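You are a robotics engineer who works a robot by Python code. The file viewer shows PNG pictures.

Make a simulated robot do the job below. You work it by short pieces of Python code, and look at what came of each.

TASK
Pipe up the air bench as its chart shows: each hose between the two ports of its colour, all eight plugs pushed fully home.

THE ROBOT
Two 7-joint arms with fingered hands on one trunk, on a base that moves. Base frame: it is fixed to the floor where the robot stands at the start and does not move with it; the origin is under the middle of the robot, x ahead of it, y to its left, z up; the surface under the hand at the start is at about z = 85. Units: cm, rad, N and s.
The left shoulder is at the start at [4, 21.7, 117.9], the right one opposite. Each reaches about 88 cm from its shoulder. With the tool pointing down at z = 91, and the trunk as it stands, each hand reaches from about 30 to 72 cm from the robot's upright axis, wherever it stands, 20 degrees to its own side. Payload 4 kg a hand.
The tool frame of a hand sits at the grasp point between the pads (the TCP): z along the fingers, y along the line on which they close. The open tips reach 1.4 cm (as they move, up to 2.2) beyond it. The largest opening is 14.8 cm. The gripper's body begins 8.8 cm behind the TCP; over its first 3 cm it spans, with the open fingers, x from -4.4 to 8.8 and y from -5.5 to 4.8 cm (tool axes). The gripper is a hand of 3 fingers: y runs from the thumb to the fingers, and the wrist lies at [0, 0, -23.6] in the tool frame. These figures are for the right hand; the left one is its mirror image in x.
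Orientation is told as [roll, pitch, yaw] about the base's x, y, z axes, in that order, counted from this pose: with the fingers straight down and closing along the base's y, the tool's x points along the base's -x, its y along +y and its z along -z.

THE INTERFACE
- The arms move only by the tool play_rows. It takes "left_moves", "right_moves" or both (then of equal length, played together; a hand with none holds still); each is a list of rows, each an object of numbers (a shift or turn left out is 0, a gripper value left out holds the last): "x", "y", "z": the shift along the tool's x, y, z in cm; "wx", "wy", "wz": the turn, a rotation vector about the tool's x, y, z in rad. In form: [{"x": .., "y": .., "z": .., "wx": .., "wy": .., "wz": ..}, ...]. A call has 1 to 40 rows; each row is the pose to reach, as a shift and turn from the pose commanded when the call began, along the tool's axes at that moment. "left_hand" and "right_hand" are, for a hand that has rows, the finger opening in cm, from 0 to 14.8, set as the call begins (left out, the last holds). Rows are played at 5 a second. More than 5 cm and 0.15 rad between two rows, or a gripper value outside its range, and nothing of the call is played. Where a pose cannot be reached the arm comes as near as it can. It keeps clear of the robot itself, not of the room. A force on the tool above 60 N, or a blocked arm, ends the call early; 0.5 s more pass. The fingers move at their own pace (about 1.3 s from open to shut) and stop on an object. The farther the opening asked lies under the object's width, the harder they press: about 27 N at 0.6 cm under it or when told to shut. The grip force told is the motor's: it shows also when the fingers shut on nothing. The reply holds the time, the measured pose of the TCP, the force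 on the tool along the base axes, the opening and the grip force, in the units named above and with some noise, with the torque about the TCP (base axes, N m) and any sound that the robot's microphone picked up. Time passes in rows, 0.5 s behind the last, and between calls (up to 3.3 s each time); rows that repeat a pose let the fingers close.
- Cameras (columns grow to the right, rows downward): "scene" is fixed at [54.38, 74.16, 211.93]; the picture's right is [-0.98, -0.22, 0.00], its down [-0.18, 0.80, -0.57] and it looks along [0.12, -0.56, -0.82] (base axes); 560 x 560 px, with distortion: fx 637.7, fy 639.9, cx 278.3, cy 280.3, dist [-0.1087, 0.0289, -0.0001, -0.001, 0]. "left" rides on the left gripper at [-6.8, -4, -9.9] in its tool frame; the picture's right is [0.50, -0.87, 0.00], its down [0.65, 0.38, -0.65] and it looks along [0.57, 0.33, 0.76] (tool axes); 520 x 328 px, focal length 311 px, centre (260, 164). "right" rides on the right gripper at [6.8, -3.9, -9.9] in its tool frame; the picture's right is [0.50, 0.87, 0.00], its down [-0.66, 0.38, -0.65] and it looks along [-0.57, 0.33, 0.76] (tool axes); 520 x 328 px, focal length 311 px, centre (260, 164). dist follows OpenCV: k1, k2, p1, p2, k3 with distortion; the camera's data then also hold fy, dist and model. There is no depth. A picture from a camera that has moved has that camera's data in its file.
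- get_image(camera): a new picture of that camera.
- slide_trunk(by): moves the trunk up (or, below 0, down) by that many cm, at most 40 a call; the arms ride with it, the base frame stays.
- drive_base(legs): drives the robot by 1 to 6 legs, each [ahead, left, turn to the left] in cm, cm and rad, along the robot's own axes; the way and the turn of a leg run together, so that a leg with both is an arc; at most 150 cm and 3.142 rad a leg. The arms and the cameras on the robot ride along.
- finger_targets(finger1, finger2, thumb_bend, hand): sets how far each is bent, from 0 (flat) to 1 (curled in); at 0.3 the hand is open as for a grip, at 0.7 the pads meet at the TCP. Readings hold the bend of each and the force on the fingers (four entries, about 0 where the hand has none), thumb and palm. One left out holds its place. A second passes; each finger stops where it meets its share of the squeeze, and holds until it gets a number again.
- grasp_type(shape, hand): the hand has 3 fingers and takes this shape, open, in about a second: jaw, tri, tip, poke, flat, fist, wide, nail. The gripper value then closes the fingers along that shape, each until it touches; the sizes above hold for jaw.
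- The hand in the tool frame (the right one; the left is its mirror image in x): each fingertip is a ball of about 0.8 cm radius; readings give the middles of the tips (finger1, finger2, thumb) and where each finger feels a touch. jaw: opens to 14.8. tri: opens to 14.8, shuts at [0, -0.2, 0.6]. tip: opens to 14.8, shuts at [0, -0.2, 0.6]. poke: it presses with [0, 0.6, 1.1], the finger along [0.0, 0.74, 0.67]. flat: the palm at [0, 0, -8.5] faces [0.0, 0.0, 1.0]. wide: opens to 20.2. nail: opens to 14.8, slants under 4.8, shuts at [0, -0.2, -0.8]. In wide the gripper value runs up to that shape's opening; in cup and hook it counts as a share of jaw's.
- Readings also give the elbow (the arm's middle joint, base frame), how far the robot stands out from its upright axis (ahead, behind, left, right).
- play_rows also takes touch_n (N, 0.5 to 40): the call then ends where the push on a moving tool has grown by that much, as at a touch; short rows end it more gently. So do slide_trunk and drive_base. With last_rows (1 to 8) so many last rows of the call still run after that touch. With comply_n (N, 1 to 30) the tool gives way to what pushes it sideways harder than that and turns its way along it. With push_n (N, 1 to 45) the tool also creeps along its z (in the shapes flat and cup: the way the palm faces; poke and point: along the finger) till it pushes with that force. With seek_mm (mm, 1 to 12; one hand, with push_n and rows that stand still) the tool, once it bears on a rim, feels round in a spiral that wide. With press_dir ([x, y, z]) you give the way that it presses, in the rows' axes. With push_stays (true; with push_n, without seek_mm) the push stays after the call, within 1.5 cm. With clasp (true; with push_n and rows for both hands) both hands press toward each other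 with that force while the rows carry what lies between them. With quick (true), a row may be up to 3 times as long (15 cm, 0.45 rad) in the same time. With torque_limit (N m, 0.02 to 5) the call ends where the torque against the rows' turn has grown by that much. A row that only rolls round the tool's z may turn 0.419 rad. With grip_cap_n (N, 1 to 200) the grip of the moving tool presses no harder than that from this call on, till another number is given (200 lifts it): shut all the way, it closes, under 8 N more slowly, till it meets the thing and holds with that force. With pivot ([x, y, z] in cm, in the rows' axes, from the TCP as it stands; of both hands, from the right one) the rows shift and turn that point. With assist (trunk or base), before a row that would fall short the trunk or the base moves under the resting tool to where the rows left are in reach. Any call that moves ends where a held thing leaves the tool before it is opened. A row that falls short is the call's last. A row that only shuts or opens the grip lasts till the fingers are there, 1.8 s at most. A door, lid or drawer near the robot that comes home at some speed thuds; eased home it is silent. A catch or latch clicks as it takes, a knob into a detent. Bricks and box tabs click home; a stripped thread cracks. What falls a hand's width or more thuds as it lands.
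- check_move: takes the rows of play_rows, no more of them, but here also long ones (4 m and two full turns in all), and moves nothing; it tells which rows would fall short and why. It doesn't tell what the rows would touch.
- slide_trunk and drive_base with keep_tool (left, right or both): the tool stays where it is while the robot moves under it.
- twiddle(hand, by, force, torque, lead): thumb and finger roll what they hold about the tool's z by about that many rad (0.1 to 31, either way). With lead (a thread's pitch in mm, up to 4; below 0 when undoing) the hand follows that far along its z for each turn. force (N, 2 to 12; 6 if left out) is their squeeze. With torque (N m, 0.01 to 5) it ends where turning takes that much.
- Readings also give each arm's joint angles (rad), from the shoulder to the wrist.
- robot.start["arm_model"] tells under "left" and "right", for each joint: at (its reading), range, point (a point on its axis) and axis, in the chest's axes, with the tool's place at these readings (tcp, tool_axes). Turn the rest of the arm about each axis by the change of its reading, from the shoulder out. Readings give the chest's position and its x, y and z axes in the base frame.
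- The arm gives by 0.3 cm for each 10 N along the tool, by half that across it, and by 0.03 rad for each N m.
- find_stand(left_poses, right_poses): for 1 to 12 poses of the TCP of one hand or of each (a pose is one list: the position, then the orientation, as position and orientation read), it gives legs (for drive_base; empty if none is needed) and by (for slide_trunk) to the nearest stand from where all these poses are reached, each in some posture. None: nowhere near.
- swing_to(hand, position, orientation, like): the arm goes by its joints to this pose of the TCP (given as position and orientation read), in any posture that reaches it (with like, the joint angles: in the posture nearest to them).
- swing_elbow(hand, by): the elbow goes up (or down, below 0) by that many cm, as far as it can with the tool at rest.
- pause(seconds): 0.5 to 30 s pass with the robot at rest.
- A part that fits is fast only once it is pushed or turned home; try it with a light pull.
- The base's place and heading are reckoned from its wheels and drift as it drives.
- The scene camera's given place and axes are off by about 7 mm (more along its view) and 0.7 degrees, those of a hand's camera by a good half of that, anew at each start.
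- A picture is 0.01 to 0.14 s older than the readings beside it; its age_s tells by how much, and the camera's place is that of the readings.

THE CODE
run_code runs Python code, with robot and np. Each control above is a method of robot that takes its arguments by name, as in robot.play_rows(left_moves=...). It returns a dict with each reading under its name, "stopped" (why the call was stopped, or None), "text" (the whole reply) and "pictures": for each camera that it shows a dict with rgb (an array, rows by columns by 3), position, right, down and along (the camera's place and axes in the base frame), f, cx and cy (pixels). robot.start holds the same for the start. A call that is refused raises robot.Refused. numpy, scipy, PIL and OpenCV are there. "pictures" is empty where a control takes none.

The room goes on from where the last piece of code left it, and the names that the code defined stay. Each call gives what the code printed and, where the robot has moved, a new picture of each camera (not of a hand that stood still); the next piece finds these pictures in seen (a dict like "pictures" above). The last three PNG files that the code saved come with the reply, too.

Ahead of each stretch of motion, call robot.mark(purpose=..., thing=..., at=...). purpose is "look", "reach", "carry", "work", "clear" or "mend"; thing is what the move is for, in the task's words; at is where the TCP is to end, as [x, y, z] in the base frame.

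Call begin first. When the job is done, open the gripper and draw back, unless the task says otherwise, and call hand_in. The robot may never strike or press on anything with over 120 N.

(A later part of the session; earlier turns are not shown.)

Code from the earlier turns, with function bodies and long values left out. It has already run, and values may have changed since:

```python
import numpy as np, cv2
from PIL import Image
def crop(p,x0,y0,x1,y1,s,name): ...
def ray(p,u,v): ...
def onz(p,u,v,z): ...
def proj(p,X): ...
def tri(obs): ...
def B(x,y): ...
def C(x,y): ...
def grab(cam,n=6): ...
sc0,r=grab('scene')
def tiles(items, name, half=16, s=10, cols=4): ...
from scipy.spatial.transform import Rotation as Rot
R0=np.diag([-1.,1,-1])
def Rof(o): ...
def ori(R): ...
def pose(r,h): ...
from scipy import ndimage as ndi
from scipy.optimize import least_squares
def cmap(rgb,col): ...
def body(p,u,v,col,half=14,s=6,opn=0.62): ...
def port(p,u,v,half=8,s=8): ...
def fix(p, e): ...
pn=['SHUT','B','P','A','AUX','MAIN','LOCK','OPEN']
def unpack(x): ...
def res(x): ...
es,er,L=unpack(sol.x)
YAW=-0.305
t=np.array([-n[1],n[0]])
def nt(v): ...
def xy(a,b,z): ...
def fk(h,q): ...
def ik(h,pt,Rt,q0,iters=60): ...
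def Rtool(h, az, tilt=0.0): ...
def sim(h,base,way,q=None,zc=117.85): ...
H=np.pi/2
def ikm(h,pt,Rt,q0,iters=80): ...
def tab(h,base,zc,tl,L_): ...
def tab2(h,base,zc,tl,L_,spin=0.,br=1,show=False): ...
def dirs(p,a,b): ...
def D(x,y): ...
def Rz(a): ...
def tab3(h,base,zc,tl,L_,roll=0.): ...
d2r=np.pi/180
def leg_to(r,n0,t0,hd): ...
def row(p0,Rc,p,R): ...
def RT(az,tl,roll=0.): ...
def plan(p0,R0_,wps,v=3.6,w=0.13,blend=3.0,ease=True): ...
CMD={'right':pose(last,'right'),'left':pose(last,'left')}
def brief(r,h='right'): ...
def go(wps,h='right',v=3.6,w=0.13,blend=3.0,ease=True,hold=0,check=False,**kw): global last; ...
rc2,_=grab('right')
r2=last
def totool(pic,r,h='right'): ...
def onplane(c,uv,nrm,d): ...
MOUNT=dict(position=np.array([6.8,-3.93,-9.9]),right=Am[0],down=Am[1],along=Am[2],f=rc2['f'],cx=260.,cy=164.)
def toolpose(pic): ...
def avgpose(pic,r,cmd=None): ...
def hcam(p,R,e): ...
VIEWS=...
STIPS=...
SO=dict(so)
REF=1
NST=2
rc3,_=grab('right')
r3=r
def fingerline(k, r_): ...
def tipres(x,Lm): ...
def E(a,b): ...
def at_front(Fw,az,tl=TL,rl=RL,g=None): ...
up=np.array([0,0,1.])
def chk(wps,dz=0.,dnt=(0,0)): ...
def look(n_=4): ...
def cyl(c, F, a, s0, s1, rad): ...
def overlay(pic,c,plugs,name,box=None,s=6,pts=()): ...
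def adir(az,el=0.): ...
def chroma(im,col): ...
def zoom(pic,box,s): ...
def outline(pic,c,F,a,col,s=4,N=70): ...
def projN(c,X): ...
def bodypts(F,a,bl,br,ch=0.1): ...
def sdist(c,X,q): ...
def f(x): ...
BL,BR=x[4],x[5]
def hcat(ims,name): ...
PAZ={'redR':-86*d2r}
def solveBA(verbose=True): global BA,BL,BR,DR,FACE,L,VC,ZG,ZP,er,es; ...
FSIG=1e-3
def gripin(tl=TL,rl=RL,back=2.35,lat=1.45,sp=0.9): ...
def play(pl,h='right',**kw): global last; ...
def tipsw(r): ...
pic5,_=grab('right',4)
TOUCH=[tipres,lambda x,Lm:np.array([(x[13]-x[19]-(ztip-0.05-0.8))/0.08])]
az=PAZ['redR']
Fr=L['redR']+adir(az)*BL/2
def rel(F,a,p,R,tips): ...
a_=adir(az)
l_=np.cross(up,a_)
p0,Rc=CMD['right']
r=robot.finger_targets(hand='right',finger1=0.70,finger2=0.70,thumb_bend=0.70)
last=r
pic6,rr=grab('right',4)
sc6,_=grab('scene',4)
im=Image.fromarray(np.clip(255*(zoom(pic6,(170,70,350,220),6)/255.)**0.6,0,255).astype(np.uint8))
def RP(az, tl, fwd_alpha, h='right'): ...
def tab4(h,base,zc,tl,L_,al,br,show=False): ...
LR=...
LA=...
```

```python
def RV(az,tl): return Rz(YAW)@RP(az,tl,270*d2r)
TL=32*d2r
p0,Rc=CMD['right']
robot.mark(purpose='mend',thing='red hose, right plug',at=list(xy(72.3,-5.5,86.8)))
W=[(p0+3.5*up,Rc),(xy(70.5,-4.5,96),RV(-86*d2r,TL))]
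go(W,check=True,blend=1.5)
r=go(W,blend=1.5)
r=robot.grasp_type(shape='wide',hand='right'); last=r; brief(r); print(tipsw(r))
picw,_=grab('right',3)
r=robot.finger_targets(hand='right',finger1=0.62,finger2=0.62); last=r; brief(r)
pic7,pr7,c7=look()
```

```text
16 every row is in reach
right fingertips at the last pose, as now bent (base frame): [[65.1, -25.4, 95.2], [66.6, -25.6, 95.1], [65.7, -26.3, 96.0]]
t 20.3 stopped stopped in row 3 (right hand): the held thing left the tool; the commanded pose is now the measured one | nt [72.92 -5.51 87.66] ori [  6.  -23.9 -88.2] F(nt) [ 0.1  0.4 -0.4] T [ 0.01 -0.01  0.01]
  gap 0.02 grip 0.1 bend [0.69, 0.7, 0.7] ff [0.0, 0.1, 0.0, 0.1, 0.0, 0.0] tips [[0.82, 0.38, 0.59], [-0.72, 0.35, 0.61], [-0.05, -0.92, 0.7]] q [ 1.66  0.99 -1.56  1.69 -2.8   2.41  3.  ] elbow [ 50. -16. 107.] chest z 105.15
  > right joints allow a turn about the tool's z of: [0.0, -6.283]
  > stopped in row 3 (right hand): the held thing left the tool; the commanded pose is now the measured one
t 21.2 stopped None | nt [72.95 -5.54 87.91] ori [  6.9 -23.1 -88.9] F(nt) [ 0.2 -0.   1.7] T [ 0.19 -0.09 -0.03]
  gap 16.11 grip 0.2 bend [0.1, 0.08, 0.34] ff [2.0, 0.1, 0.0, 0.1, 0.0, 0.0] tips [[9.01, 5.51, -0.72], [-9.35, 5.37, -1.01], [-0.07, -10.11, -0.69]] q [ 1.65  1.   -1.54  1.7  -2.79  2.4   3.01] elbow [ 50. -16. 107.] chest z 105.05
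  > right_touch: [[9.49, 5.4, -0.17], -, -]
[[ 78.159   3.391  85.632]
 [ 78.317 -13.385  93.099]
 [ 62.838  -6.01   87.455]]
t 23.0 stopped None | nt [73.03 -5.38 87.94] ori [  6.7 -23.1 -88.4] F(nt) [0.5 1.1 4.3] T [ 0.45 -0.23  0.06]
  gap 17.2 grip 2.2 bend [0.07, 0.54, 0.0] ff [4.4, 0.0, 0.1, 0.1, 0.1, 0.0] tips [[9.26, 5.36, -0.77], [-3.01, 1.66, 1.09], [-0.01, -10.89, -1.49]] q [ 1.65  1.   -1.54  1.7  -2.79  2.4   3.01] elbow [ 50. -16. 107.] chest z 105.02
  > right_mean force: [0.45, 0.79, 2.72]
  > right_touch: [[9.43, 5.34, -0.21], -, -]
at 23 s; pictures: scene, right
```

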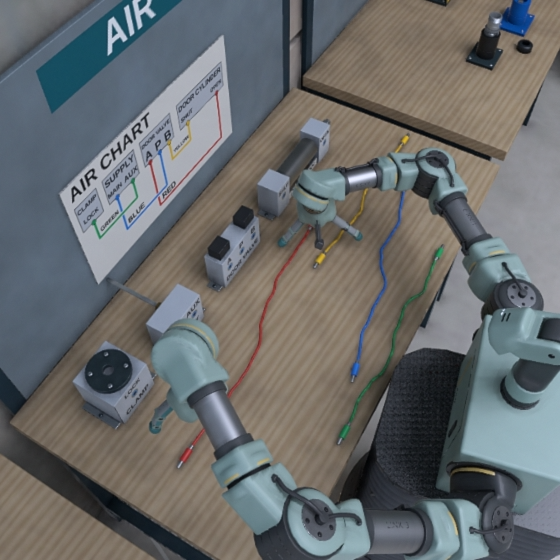

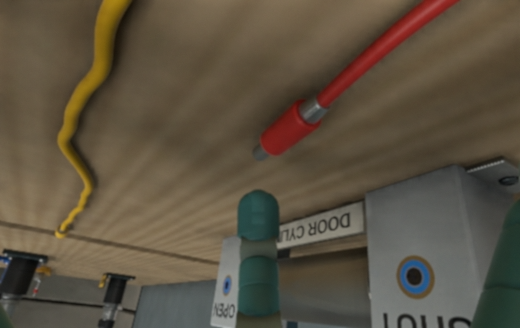

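```python
def fitplug(pic,c,F0,az0,col,z=None,it=2):
    z=ZG if z is None else z; x=np.array([F0[0],F0[1],az0])
    for i in range(it):
        q=outline(pic,c,np.r_[x[:2],z],adir(x[2]),col)
        so_=least_squares(lambda x:sdist(c,bodypts(np.r_[x[:2],z],adir(x[2]),BL,BR),q),x,loss='cauchy',f_scale=0.5); x=so_.x
    print('plug front',nt(np.r_[x[:2],z]).round(2),'az',round(x[2]/d2r,1),'res',np.median(np.abs(so_.fun)).round(2))
    return np.r_[x[:2],z],x[2]
pr7=pose(last,'right'); c7=hcam(*pr7,er)
Fr,az=fitplug(pic7,c7,onz(c7,270,145,ZG),-86*d2r,'red')
overlay(pic7,c7,[(Fr,adir(az))],'a.png')
def vpose(F,az,tl=None,back=2.0,rr=1.75,dz=0.133):
    # TCP pose with the pinch line 'back' cm behind the body front, tips (radius rr) dz over the axis
    R=RV(az,TL if tl is None else tl); return F-adir(az)*back+dz*up-R@np.array([0,0.5*rr,0.62]),R
pg,Rg=vpose(Fr,az); print(nt(pg))
CMD['right']=pose(last,'right'); p0,Rc=CMD['right']
W=[(p0+4*up,Rc),(pg+5.5*up,Rg)]
go(W,check=True,blend=1.5)
r=go(W,blend=1.5); assert r['stopped'] is None
r=robot.finger_targets(hand='right',finger1=0.62,finger2=0.62); last=r; brief(r)
pic8,pr8,c8=look()
```

```text
plug front [74.46 -6.94 85.93] az -86.0 res 0.17
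[74.348 -5.36  87.054]
16 every row is in reach
right fingertips at the last pose, as now bent (base frame): [[61.4, -20.5, 90.1], [72.3, -27.4, 90.4], [67.3, -35.7, 99.3]]
t 27.0 stopped None | nt [74.25 -5.49 92.31] ori [-32.9   0.4   3.6] F(nt) [-0.2  0.3  0.3] T [ 0.01 -0.01 -0.03]
  gap 16.56 grip 0.1 bend [0.14, 0.62, 0.0] ff [0.0, 0.0, 0.0, 0.0, 0.0, 0.0] tips [[8.57, 4.93, -0.22], [-1.94, 1.27, 0.56], [-0.01, -10.89, -1.49]] q [ 2.07  0.77 -2.18  1.51 -2.39  2.18  1.54] elbow [ 52. -10. 117.] chest z 105.01
  > right joints allow a turn about the tool's z of: [1.745, -4.712]
t 28.4 stopped None | nt [74.24 -5.49 92.29] ori [-32.9   0.4   3.6] F(nt) [-0.4 -0.5 -0.2] T [0.03 0.03 0.01]
  gap 12.15 grip 0.1 bend [0.51, 0.62, 0.0] ff [0.0, 0.0, 0.1, 0.0, 0.0, 0.0] tips [[3.36, 2.06, 1.31], [-1.94, 1.27, 0.56], [-0.01, -10.89, -1.49]] q [ 2.07  0.77 -2.18  1.51 -2.39  2.18  1.54] elbow [ 52. -10. 117.] chest z 105.01
  > right_mean force: [0.01, -0.06, -0.13]
at 28 s; pictures: scene, right, a.png
```

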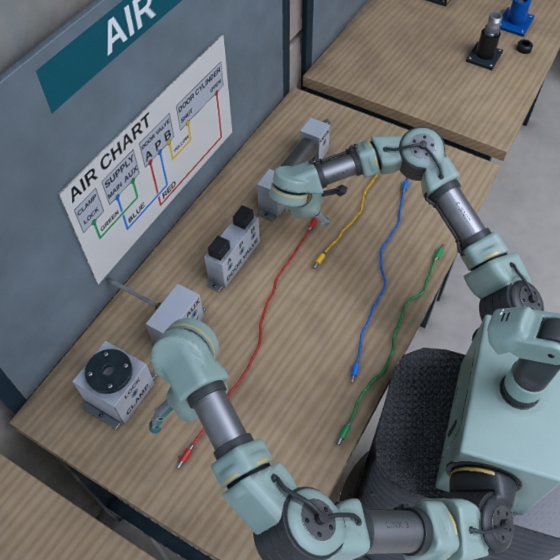

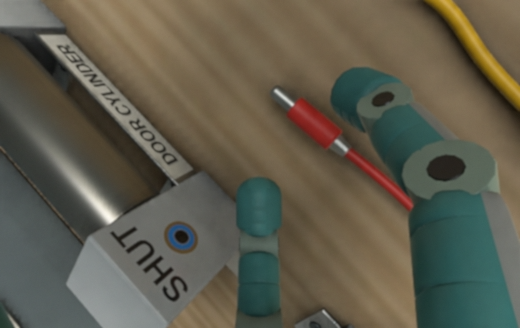

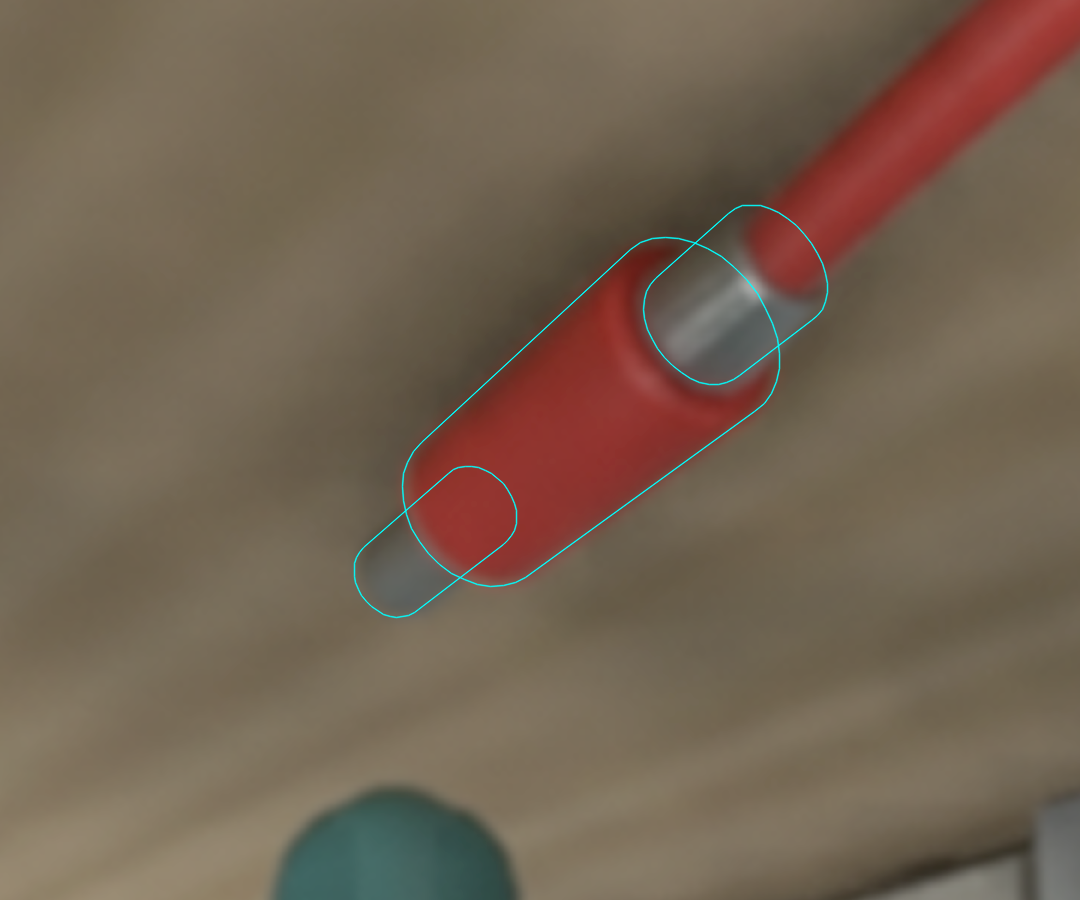

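```python
pic8,_=grab('right',4)
print('pic-read',nt(toolpose(pic8)[0]-pose(last,'right')[0]),Rot.from_matrix(toolpose(pic8)[1]@pose(last,'right')[1].T).as_rotvec())
print('pic7-read',nt(toolpose(pic7)[0]-pr7[0]),Rot.from_matrix(toolpose(pic7)[1]@pr7[1].T).as_rotvec())
def avgpose(pic,r,cmd=None):
    a=[toolpose(pic),pose(r,'right'),pose(r,'right')]
    return np.mean([x[0] for x in a],0),Rot.from_matrix([x[1] for x in a]).mean().as_matrix()
def ringpts(pic,u,v,half,s=6):
    box=(int(u)-half,int(v)-half,int(u)+half,int(v)+half); im=zoom(pic,box,s).astype(float); m=(im[...,2]-im[...,0])/(im.sum(2)+30); bg=np.median(m)
    mk=ndi.binary_fill_holes(m>bg+0.45*(np.percentile(m,99)-bg)); lab,k=ndi.label(mk); mk=lab==1+np.argmax(ndi.sum(mk,lab,range(1,k+1)))
    cn=max(cv2.findContours(mk.astype(np.uint8),cv2.RETR_EXTERNAL,cv2.CHAIN_APPROX_NONE)[0],key=len); hull=cv2.convexHull(cn)
    q=np.array([p_[0] for p_ in cn if cv2.pointPolygonTest(hull,(float(p_[0][0]),float(p_[0][1])),True)<0.3*s],float)
    return (q[::3]+0.5)/s+np.array(box[:2])
def port2(pic,c,name,uv=None):
    # centre of the blue ring, fitted as a circle on the face (no perspective bias); returns pixel, point, radius
    uv=proj(c,L[name]) if uv is None else uv; half=int(c['f']*1.7/((L[name]-c['position'])@c['along']))+3
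    uv=port(pic,*uv,half=half,s=4); q=ringpts(pic,*uv,half); a=YAW+FACE[1]; nn=np.array([np.cos(a),np.sin(a),0]); tt=np.array([-nn[1],nn[0],0])
    X=np.array([onplane(c,u,nn,FACE[0]) for u in q]); Y=np.c_[X@tt,X[:,2]]
    so_=least_squares(lambda x:np.linalg.norm(Y-x[:2],axis=1)-x[2],[*Y.mean(0),0.85],loss='cauchy',f_scale=0.03); x=so_.x
    Xc=FACE[0]*nn+x[0]*tt+x[1]*up; return proj(c,Xc),Xc,x[2]
pr7=avgpose(pic7,{'right_position':pr7[0],'right_orientation':ori(pr7[1])}); c7=hcam(*pr7,er)
pr8=avgpose(pic8,last); c8=hcam(*pr8,er)
for pc,c_ in ((pic7,c7),(pic8,c8)):
    uv,X,rad=port2(pc,c_,'SHUT'); print(uv,proj(c_,L['SHUT']),nt(X),rad)
F8,az8=fitplug(pic8,c8,Fr,az,'red')
L['redR2']=Fr-adir(az)*BL/2; PAZ['redR2']=az
VIEWS.append(dict(pose=pr7,stand=1,obs={'SHUT':port2(pic7,c7,'SHUT')[0],'OPEN':port(pic7,227.5,284,half=13)},outl={'redR2':outline(pic7,c7,Fr,adir(az),'red')}))
VIEWS.append(dict(pose=pr8,stand=1,obs={'SHUT':port2(pic8,c8,'SHUT')[0]},outl={'redR2':outline(pic8,c8,F8,adir(az8),'red')}))
solveBA()
az=PAZ['redR2']; Fr=L['redR2']+adir(az)*BL/2
overlay(pic8,VC[-1],[(Fr,adir(az))],'a.png')
```

```text
pic-read [ 0.038  0.111 -0.009] [-0.001 -0.002 -0.001]
pic7-read [-0.045  0.161 -0.139] [ 0.     0.001 -0.   ]
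[413.897 276.061] [414.885 274.879] [83.268 -6.296 90.581] 0.7837344712581904
[180.945 236.379] [181.176 235.734] [83.268 -6.212 90.568] 0.7858818027450007
plug front [74.4  -6.86 85.93] az -85.7 res 0.13
cost 43.3 n 429 maxres 2.1 
es [ 0.479 -0.124 -0.019 -0.02  -0.01   0.006] 
er [ 0.078 -0.29   0.733  0.005 -0.002  0.002] +- [0.039 0.054 0.077 0.001 0.002 0.002] 
zport,zplug,face,dyaw,tipoff,df,BL,BR [90.606 85.931 83.24  -0.002  0.434 -0.     2.903  0.666] +- [0.069 0.064 0.061 0.003 0.083 0.001 0.028 0.006] 
drift [[-0.15753551681349962, 0.06360798237557595, -0.0032767013522743064], [1.0734672118214175e-06, 3.431209785120575e-07, -5.721862017551985e-05]] 
view shifts [[ 0.026  0.017  0.001 -0.002 -0.001 -0.001]
 [-0.048 -0.052  0.026  0.001  0.001  0.001]
 [-0.006  0.021  0.009  0.001  0.001  0.001]
 [ 0.009 -0.01  -0.008  0.001 -0.    -0.001]]
{'SHUT': [83.23, -6.23, 90.61], 'B': [83.26, 8.58, 90.61], 'P': [83.26, 13.74, 90.61], 'A': [83.27, 18.94, 90.61], 'AUX': [83.3, 33.75, 90.61], 'MAIN': [83.31, 39.76, 90.61], 'LOCK': [83.34, 55.76, 90.61], 'OPEN': [83.19, -28.01, 90.61], 'blueL': [46.79, 25.99, 85.93], 'blueR': [59.0, -29.07, 85.93], 'greenL': [42.4, 39.89, 85.93], 'greenR': [42.65, -13.05, 85.93], 'redL': [67.75, 59.58, 85.93], 'redR': [71.94, -6.68, 85.93], 'redR2': [74.3, -5.39, 85.93], 'yellowL': [67.42, 3.55, 85.93], 'yellowR': [65.97, -44.83, 85.93]} {'redR': np.float64(-86.5), 'redR2': np.float64(-85.9)}
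at 28 s; pictures: a.png
```

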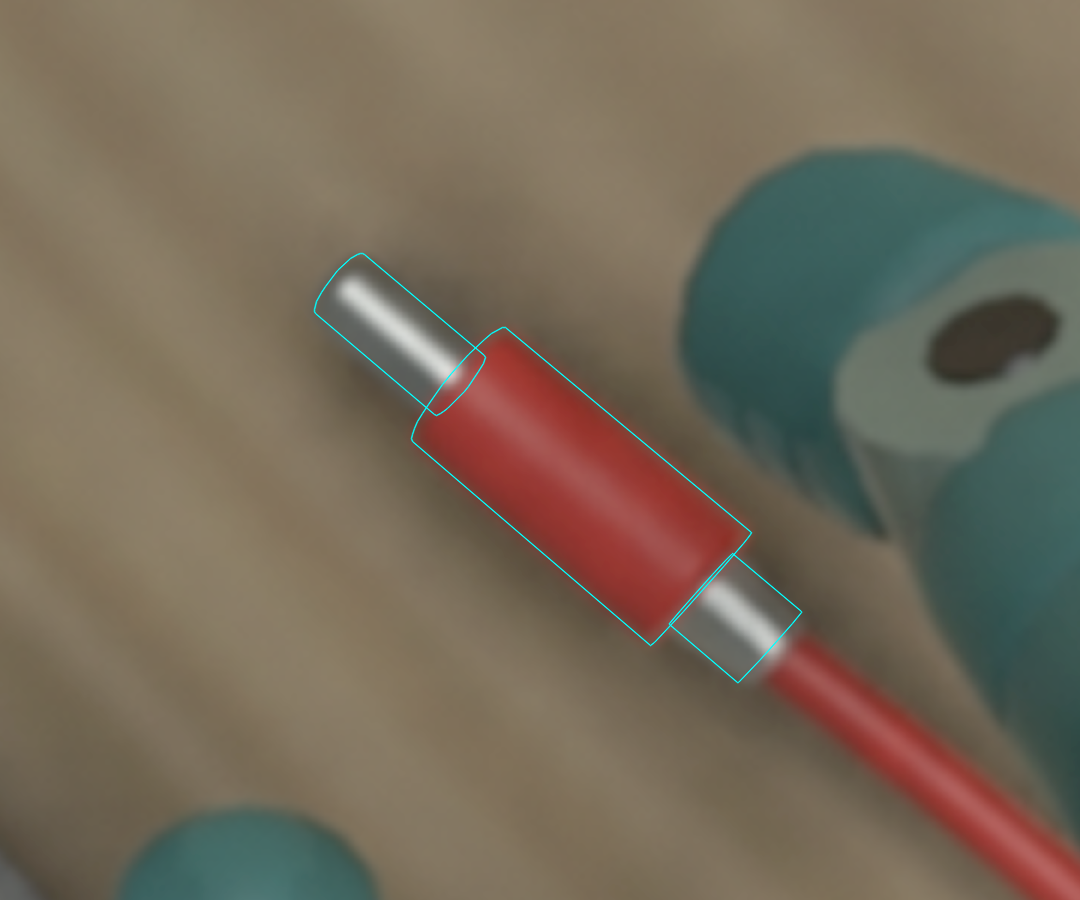

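```python
CMD['right']=pose(last,'right')
pg,Rg=vpose(Fr,az,back=1.85)
pl=plan(*CMD['right'],[(pg+1.0*up,Rg)],v=1.5); r=play(pl); assert r['stopped'] is None
print(rel(Fr,adir(az),*pose(r,'right'),r['right_fingertips']))
pic9,pr9,c9=look(3); F9,az9=fitplug(pic9,c9,Fr,az,'red'); overlay(pic9,c9,[(Fr,adir(az))],'a.png')
```

```text
t 29.9 stopped None | nt [74.4  -5.24 87.97] ori [-32.1   0.2   4.1] F(nt) [-0.2  0.4  0.7] T [ 0.01  0.01 -0.05]
  gap 10.87 grip 0.1 bend [0.62, 0.62, 0.0] ff [0.0, 0.0, 0.0, 0.0, 0.0, 0.1] tips [[2.0, 1.14, 0.66], [-1.94, 1.27, 0.56], [-0.01, -10.89, -1.49]] q [ 1.98  0.8  -2.14  1.54 -2.4   2.12  1.62] elbow [ 52. -11. 114.] chest z 105.01
  > right joints allow a turn about the tool's z of: [1.571, -4.712]
[[-2.214 -1.901  0.882]
 [-2.373  2.039  0.882]
 [ 6.831  0.133  9.095]]
plug front [74.48 -6.68 85.93] az -85.6 res 0.13
at 30 s; pictures: scene, right, a.png
```

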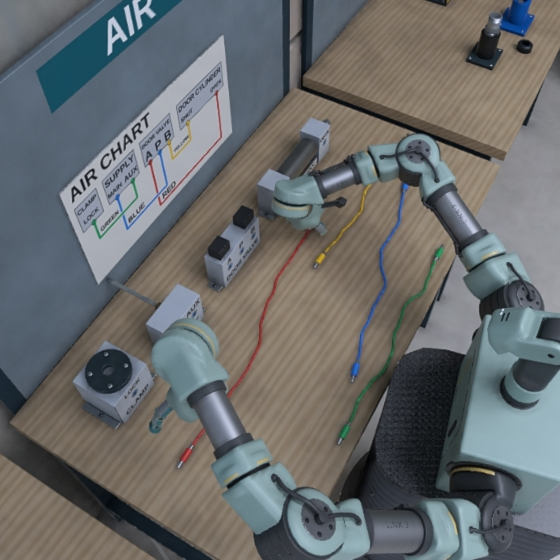

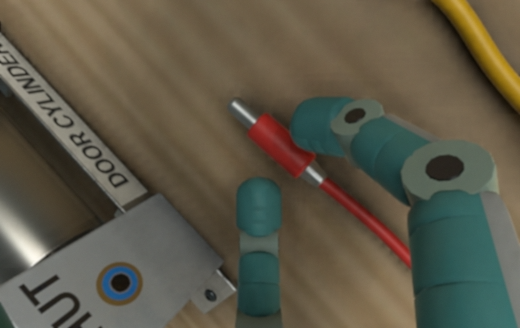

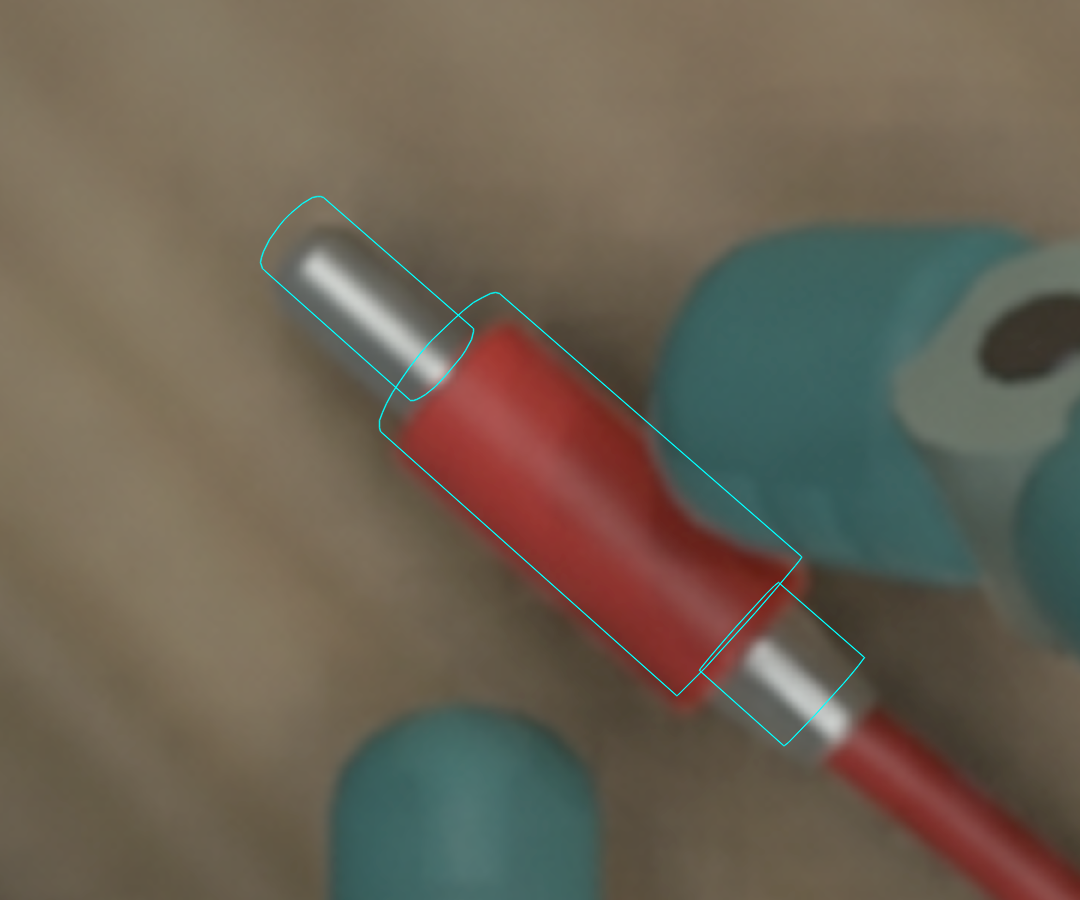

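```python
p0,Rc=CMD['right']
pl=[(p0-z*up,Rc) for z in (0.3,0.55,0.7,0.8,0.9,1.0,1.1,1.2)]
r=play(pl,touch_n=3.0); print(tipsw(r))
```

```text
t 32.1 stopped stopped in row 8 (right hand): the force on the tool changed by as much as was asked; the commanded pose now lies on the row's line, as far along as the tool got | nt [74.32 -5.36 86.96] ori [-32.1   0.2   4.1] F(nt) [-0.2 -0.2  2.8] T [-0.01 -0.   -0.01]
  gap 10.98 grip 1.3 bend [0.62, 0.62, 0.0] ff [1.1, 1.0, 0.1, 0.0, 0.0, 0.1] tips [[1.81, 1.17, 0.58], [-1.87, 1.13, 0.57], [-0.01, -10.89, -1.49]] q [ 1.96  0.8  -2.13  1.54 -2.41  2.1   1.64] elbow [ 53. -11. 114.] chest z 105.01
  > right_touch: [[1.48, 1.6, 1.55], [-1.52, 1.51, 1.51], -]
  > right joints allow a turn about the tool's z of: [1.571, -4.712]
  > stopped in row 8 (right hand): the force on the tool changed by as much as was asked; the commanded pose now lies on the row's line, as far along as the tool got
[[ 72.461  -4.808  85.854]
 [ 76.134  -4.575  85.869]
 [ 74.956 -13.764  94.015]]
at 32 s; pictures: scene, right
```

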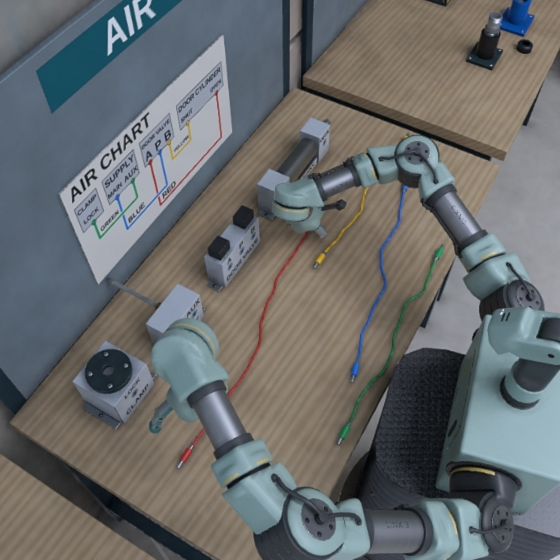

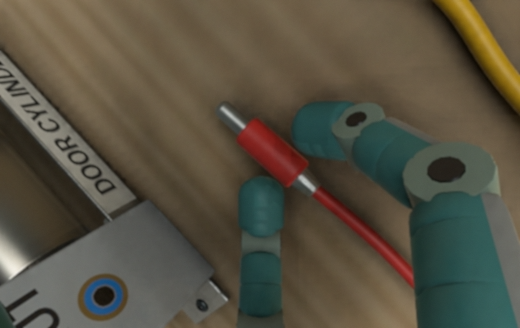

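```python
pic10,_=grab('right',3); r10=last
r=robot.finger_targets(hand='right',finger1=0.70,finger2=0.70); last=r; brief(r)
_=robot.get_image(camera='right'); pic11,_=grab('right',3)
hcat([Image.fromarray(zoom(p_,(190,70,350,230),5)) for p_ in (pic10,pic11)],'a.png')
```

```text
t 33.3 stopped None | nt [74.32 -5.32 86.95] ori [-32.1   0.2   4.1] F(nt) [0.8 0.8 1.8] T [-0.04 -0.02 -0.01]
  gap 10.36 grip 5.2 bend [0.63, 0.71, 0.0] ff [6.2, 4.8, 0.1, 0.0, 0.1, 0.0] tips [[1.68, 0.7, 0.87], [-0.46, 0.19, 0.62], [-0.01, -10.89, -1.49]] q [ 1.96  0.8  -2.13  1.55 -2.41  2.1   1.64] elbow [ 53. -11. 114.] chest z 105.01
  > right_mean force: [0.3, 0.33, 1.31]
  > right_touch: [[1.29, 0.71, 1.27], [-0.02, 0.48, 0.98], -]
at 33 s; pictures: scene, right, a.png
```

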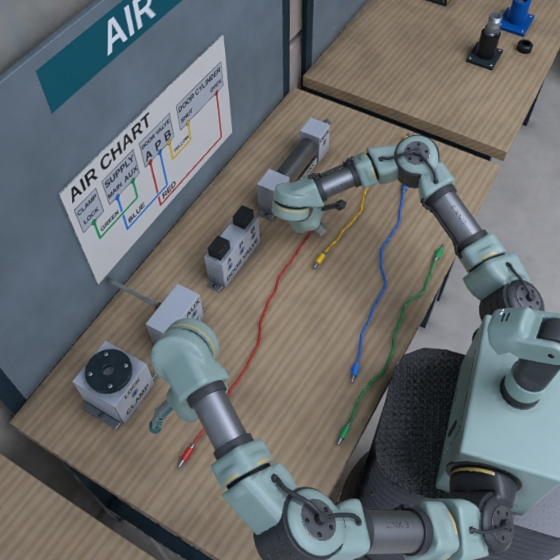

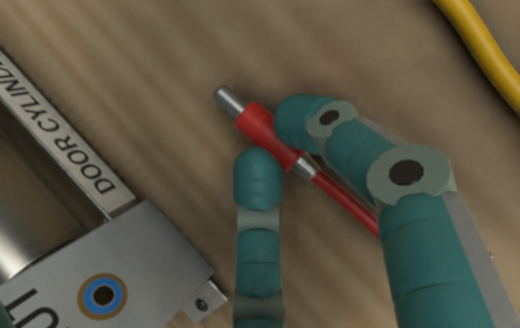

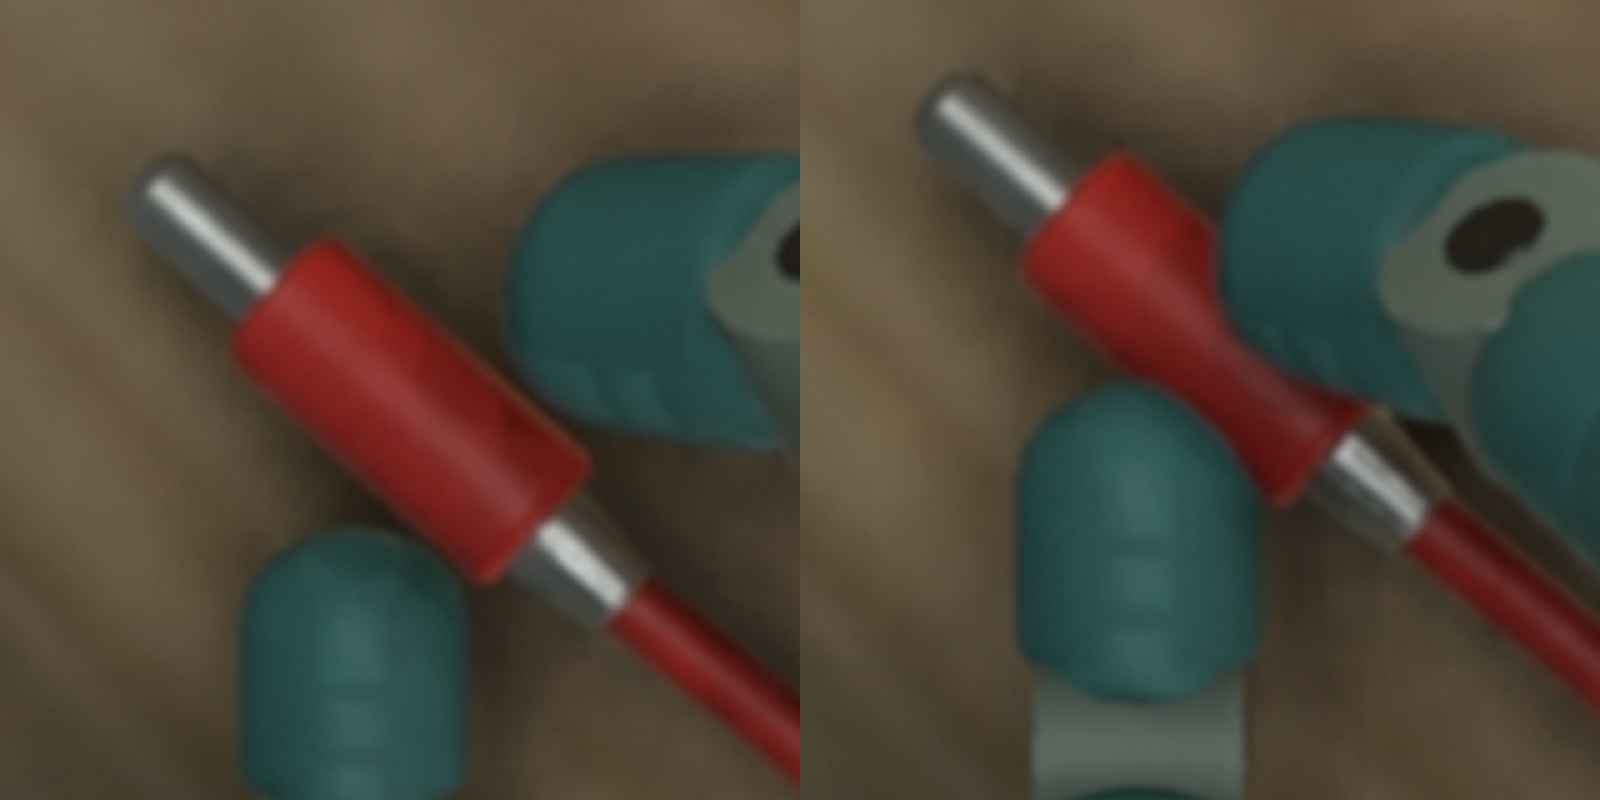

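```python
r=robot.finger_targets(hand='right',finger1=0.70); last=r; brief(r)
_=robot.get_image(camera='right'); pic12,_=grab('right',3)
hcat([Image.fromarray(zoom(p_,(190,70,350,230),5)) for p_ in (pic11,pic12)],'a.png')
```

```text
t 34.3 stopped None | nt [74.33 -5.33 86.98] ori [-32.1   0.1   4.1] F(nt) [ 0.5 -0.6  2.9] T [-0.03 -0.02  0.02]
  gap 9.95 grip 6.8 bend [0.69, 0.66, 0.0] ff [6.2, 7.1, 0.0, 0.0, 0.1, 0.0] tips [[0.87, 0.23, 0.6], [-1.23, 0.5, 0.7], [-0.01, -10.89, -1.49]] q [ 1.96  0.8  -2.13  1.54 -2.41  2.1   1.64] elbow [ 53. -11. 114.] chest z 105.01
  > right_mean force: [-0.06, -0.32, 2.17]
  > right_touch: [[0.43, 0.63, 1.05], [-0.71, 0.6, 0.91], -]
at 34 s; pictures: scene, right, a.png
```

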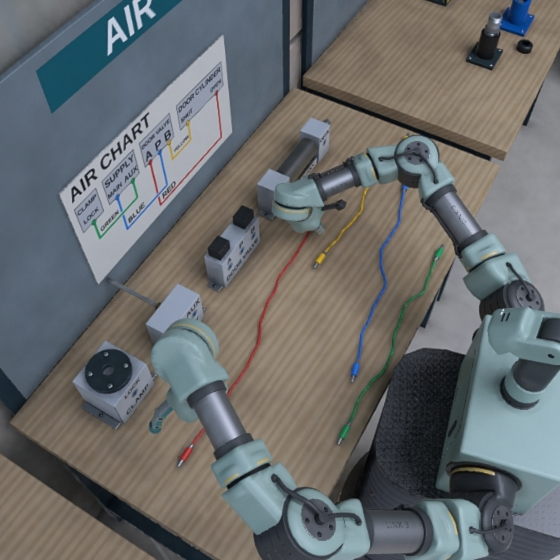

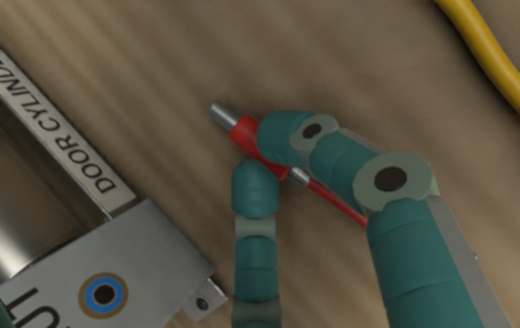

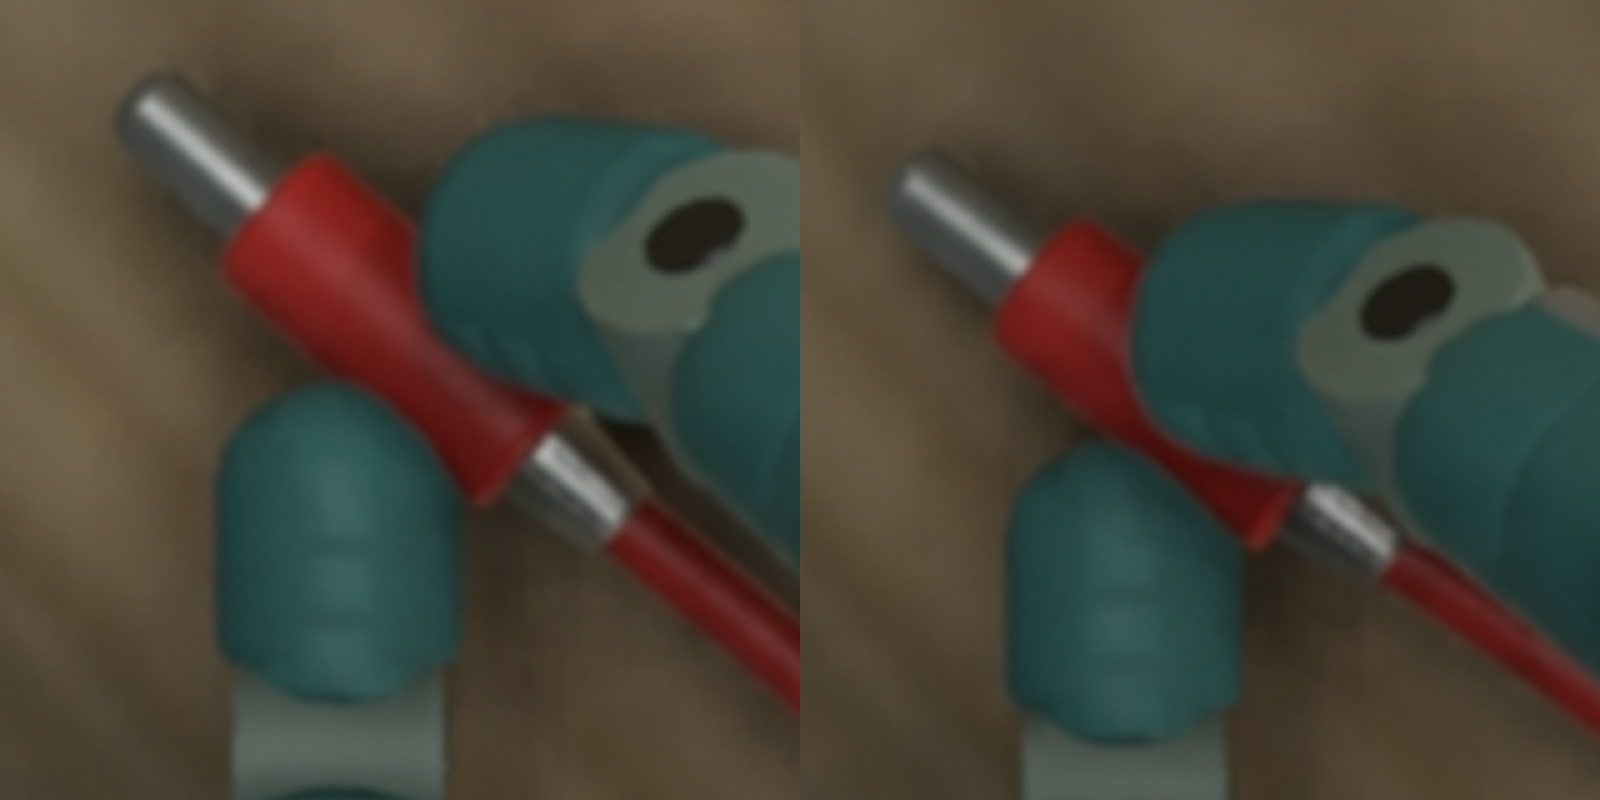

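```python
import inspect
VSIG=0.08
_src_old=solveBA
def solveBA(verbose=True):
    global es,er,L,DR,BA,ZP,ZG,FACE,BL,BR,VC
    gn_=sorted({k for v in VIEWS for k in list(v['obs'])+list(v.get('outl',{})) if k not in pn}|{k for k in SO if k not in pn}); an=sorted({k for v in VIEWS for k in v.get('outl',{})})
    nv=len(VIEWS); i_dr=20; i_p=i_dr+3*NST; i_g=i_p+len(pn); i_a=i_g+2*len(gn_); i_v=i_a+len(an)
    def unp(x):
        Lm={}; a=YAW+x[15]; nn=np.array([np.cos(a),np.sin(a)]); tt=np.array([-nn[1],nn[0]])
        for i,k in enumerate(pn): Lm[k]=np.r_[x[14]*nn+x[i_p+i]*tt,x[12]]
        for i,k in enumerate(gn_): Lm[k]=np.r_[x[i_g+2*i:i_g+2*i+2],x[13]]
        return Lm
    def dr(x,st,p,R=None):
        d=x[i_dr+3*st:i_dr+3*st+3]; c0=np.array([70.,0,0]); Q=Rz(d[2]); p=Q@(p-c0)+c0+np.r_[d[:2],0]
        return p if R is None else (p,Q@R)
    cache={}
    def vres(x,j,Lm):
        v=VIEWS[j]; e=x[i_v+6*j:i_v+6*j+6]; ks=list(v['obs'])+list(v.get('outl',{}))
        key=np.concatenate([e,x[6:12],x[17:20],x[i_dr+3*v['stand']:i_dr+3*v['stand']+3]]+[Lm[k] for k in ks]+[[x[i_a+an.index(k)]] for k in v.get('outl',{})]).tobytes()
        if (j,key) in cache: return cache[(j,key)]
        o=[e/np.array([VSIG,VSIG,VSIG,.002,.002,.002])]
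        p,R=dr(x,v['stand'],v['pose'][0]+e[:3],Rot.from_rotvec(e[3:]).as_matrix()@v['pose'][1]); c=hcam(p,R,x[6:12]); c['f']=c['f']*(1+x[17])
        for k,uv in v['obs'].items(): o.append((proj(c,Lm[k])-uv)/(0.4 if k in pn else 0.7))
        for k,q in v.get('outl',{}).items():
            a=adir(x[i_a+an.index(k)]); d=sdist(c,bodypts(Lm[k]+a*x[18]/2,a,x[18],x[19]),q); o.append(d/np.sqrt(np.sqrt(1+(d/0.7)**2))/1.2)
        cache[(j,key)]=(np.concatenate(o),c); return cache[(j,key)]
    def f(x):
        Lm=unp(x); s=fix(sc0,x[:6]); o=[x[:6]/np.array([.7,.7,1.2,.015,.015,.015]),x[6:12]/np.array([.45,.45,.75,.007,.007,.007]),[(x[16]-0.3)/0.4,x[17]/FSIG,(x[18]-2.9)/.3,(x[19]-.68)/.1]]
        for st in range(NST): o.append(x[i_dr+3*st:i_dr+3*st+3]/(np.array([1.,1.,.012]) if st!=REF else 1e-3))
        for st,X,uv in STIPS: o.append((proj(s,dr(x,st,X+np.array([0,0,x[16]])))-uv)/1.0)
        for k,uv in SO.items(): o.append((proj(s,Lm[k])-uv)/0.35)
        for j in range(nv): o.append(vres(x,j,Lm)[0])
        for fn in TOUCH: o.append(fn(x,Lm))
        return np.concatenate(o)
    x0=np.r_[es,er,ZP,ZG,FACE[0],FACE[1],0.4,0,BL,BR,np.zeros(3*NST),[L[k][:2]@t for k in pn],np.concatenate([L[k][:2] for k in gn_]),[PAZ[k] for k in an],np.zeros(6*nv)]
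    BA=least_squares(f,x0,x_scale='jac',max_nfev=15); x=BA.x; es,er=x[:6],x[6:12]; L.update(unp(x)); DR=x[i_dr:i_p].reshape(-1,3); ZP,ZG=x[12],x[13]; FACE=(x[14],x[15]); BL,BR=x[18:20]
    PAZ.update({k:x[i_a+i] for i,k in enumerate(an)}); VC=[vres(x,j,L)[1] for j in range(nv)]
    sd=np.sqrt(np.diag(np.linalg.pinv(BA.jac.T@BA.jac)))
    if verbose:
        print('cost',round(BA.cost,1),'n',len(BA.fun)-len(x),'maxres',np.abs(BA.fun).max().round(1),'\ner',er,'+-',sd[6:12],'\nzport,zplug,face,dyaw,tipoff,df,BL,BR',x[12:20],'+-',sd[12:20],'\ndrift',DR.round(3).tolist(),'\nview shifts',x[i_v:].reshape(-1,6)[-8:,:3].round(2).tolist())
        print({k:nt(L[k]).round(2).tolist() for k in pn})
pr10=avgpose(pic10,r10); c10=hcam(*pr10,er); pr9=avgpose(pic9,{'right_position':pr9[0],'right_orientation':ori(pr9[1])}); c9=hcam(*pr9,er)
F10,az10=fitplug(pic10,c10,Fr,az,'red')
VIEWS.append(dict(pose=pr10,stand=1,obs={'SHUT':port2(pic10,c10,'SHUT')[0]},outl={'redR2':outline(pic10,c10,F10,adir(az10),'red')}))
def tipsym(x,Lm):
    d=tipres(x,Lm).reshape(3,3,2); return np.r_[d[:,1,0],(d[:,0,0]+d[:,2,0])/1.4]
TOUCH=[tipsym]; solveBA()
TOUCH=[tipsym,lambda x,Lm:np.array([(x[13]-x[19]-84.92)/0.08])]; solveBA()
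ct=fix(MOUNT,er); print('cam in tool',ct['position'])
def balls(pic,tips,name,box=(130,50,390,250),s=4,touch=()):
    im=zoom(pic,box,s); im=np.clip(255*(im/255.)**0.7,0,255).astype(np.uint8)
    u=np.random.RandomState(0).randn(600,3); u/=np.linalg.norm(u,axis=1)[:,None]
    for tp in tips:
        q=((projN(ct,np.array(tp)+0.8*u)-np.array(box[:2]))*s-0.5).round().astype(np.int32); cv2.polylines(im,[cv2.convexHull(q)],True,(255,255,0),1,cv2.LINE_AA)
    return Image.fromarray(im)
hcat([balls(pic3_,r_['right_fingertips'],'',s=3) for pic3_,r_ in ((rc3,r3),(rc2,r2))],'a.png')
```

```text
plug front [74.4  -6.7  85.93] az -85.9 res 0.17
cost 35.0 n 488 maxres 1.8 
er [ 0.068 -0.293  0.637  0.004 -0.001  0.002] +- [0.033 0.126 0.151 0.002 0.002 0.002] 
zport,zplug,face,dyaw,tipoff,df,BL,BR [90.665 86.002 83.186 -0.001  0.112  0.     2.895  0.666] +- [0.171 0.182 0.081 0.002 0.228 0.001 0.025 0.006] 
drift [[-0.156, 0.087, -0.002], [0.0, -0.0, -0.0]] 
view shifts [[0.03, -0.04, -0.05], [-0.02, -0.0, -0.02], [0.03, 0.07, -0.03], [0.02, 0.02, 0.02], [-0.05, -0.11, 0.02], [0.01, 0.02, 0.02], [0.06, 0.04, -0.04], [-0.05, -0.05, 0.09]]
{'SHUT': [83.18, -6.13, 90.66], 'B': [83.19, 8.66, 90.66], 'P': [83.2, 13.81, 90.66], 'A': [83.2, 19.01, 90.66], 'AUX': [83.21, 33.82, 90.66], 'MAIN': [83.22, 39.82, 90.66], 'LOCK': [83.23, 55.82, 90.66], 'OPEN': [83.17, -27.92, 90.66]}
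cost 37.0 n 489 maxres 1.7 
er [ 0.087 -0.514  0.876  0.004 -0.003  0.003] +- [0.042 0.07  0.106 0.002 0.002 0.002] 
zport,zplug,face,dyaw,tipoff,df,BL,BR [90.346 85.652 83.26  -0.002 -0.04   0.     2.907  0.669] +- [0.08  0.073 0.073 0.003 0.216 0.001 0.025 0.005] 
drift [[-0.195, 0.045, -0.003], [0.0, -0.0, -0.0]] 
view shifts [[0.02, -0.05, -0.03], [-0.03, -0.03, 0.0], [0.03, 0.02, -0.0], [0.02, 0.04, -0.0], [-0.06, -0.1, -0.01], [-0.01, 0.03, 0.01], [0.07, 0.06, -0.06], [-0.04, -0.03, 0.06]]
{'SHUT': [83.25, -6.29, 90.35], 'B': [83.28, 8.53, 90.35], 'P': [83.29, 13.69, 90.35], 'A': [83.3, 18.89, 90.35], 'AUX': [83.33, 33.72, 90.35], 'MAIN': [83.34, 39.74, 90.35], 'LOCK': [83.37, 55.76, 90.35], 'OPEN': [83.2, -28.15, 90.35]}
cam in tool [ 6.684 -3.763 -8.901]
at 34 s; pictures: a.png
```

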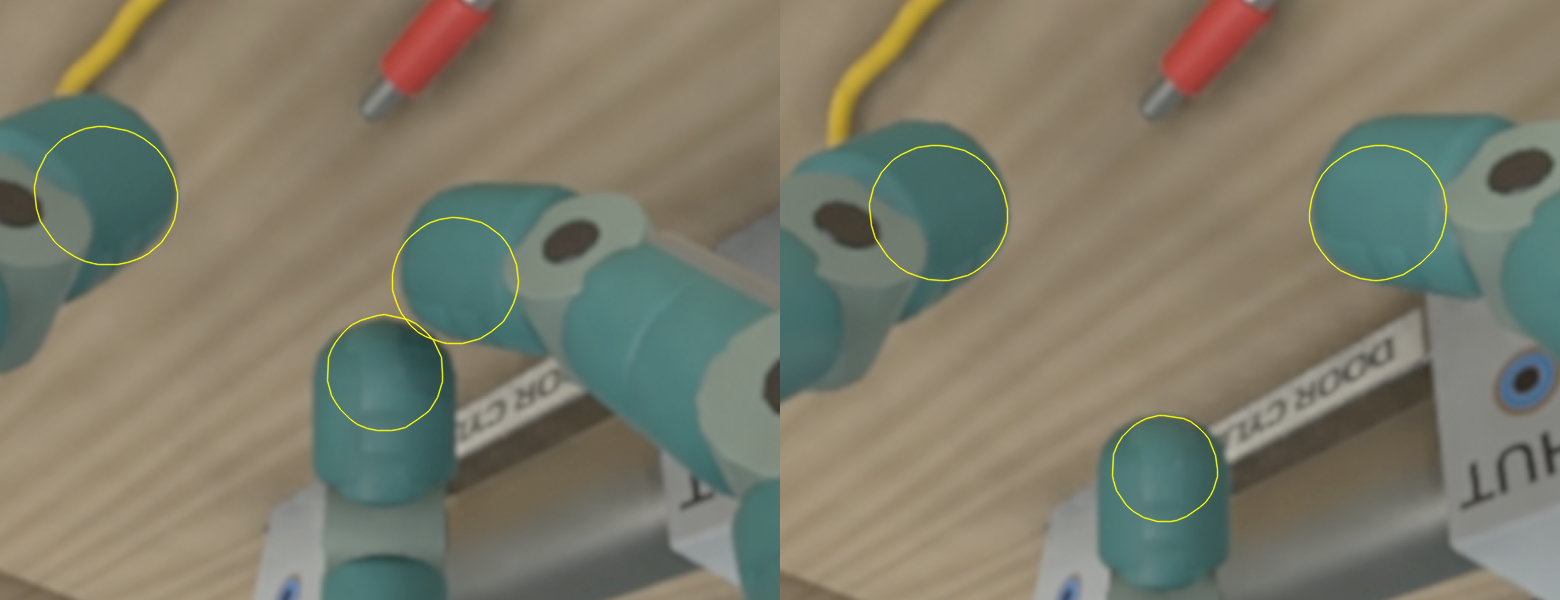

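```python
r=robot.finger_targets(hand='right',finger1=0.635,finger2=0.635); last=r; brief(r)
_=robot.get_image(camera='right'); pic13,pr13,c13=look(3)
F13,az13=fitplug(pic13,c13,onz(c13,240,128,ZG),az,'red')
print(rel(F13,adir(az13),*pr13,r['right_fingertips'])); overlay(pic13,c13,[(F13,adir(az13))],'a.png')
```

```text
t 35.8 stopped None | nt [74.2  -5.29 86.85] ori [-32.1   0.2   4.1] F(nt) [ 0.1  0.7 -0.4] T [-0.01 -0.03 -0.03]
  gap 10.71 grip 0.1 bend [0.63, 0.65, 0.0] ff [0.0, 0.3, 0.0, 0.0, 0.0, 0.0] tips [[1.89, 1.04, 0.53], [-1.49, 1.0, 0.61], [-0.01, -10.89, -1.49]] q [ 1.96  0.8  -2.13  1.55 -2.41  2.1   1.64] elbow [ 52. -11. 114.] chest z 105.01
  > right_mean force: [0.35, -0.29, 1.15]
plug front [74.4  -7.2  85.65] az -82.0 res 0.2
[[-2.648 -1.738  0.229]
 [-2.339  1.628  0.169]
 [ 6.49  -0.43   8.28 ]]
at 36 s; pictures: scene, right, a.png
```

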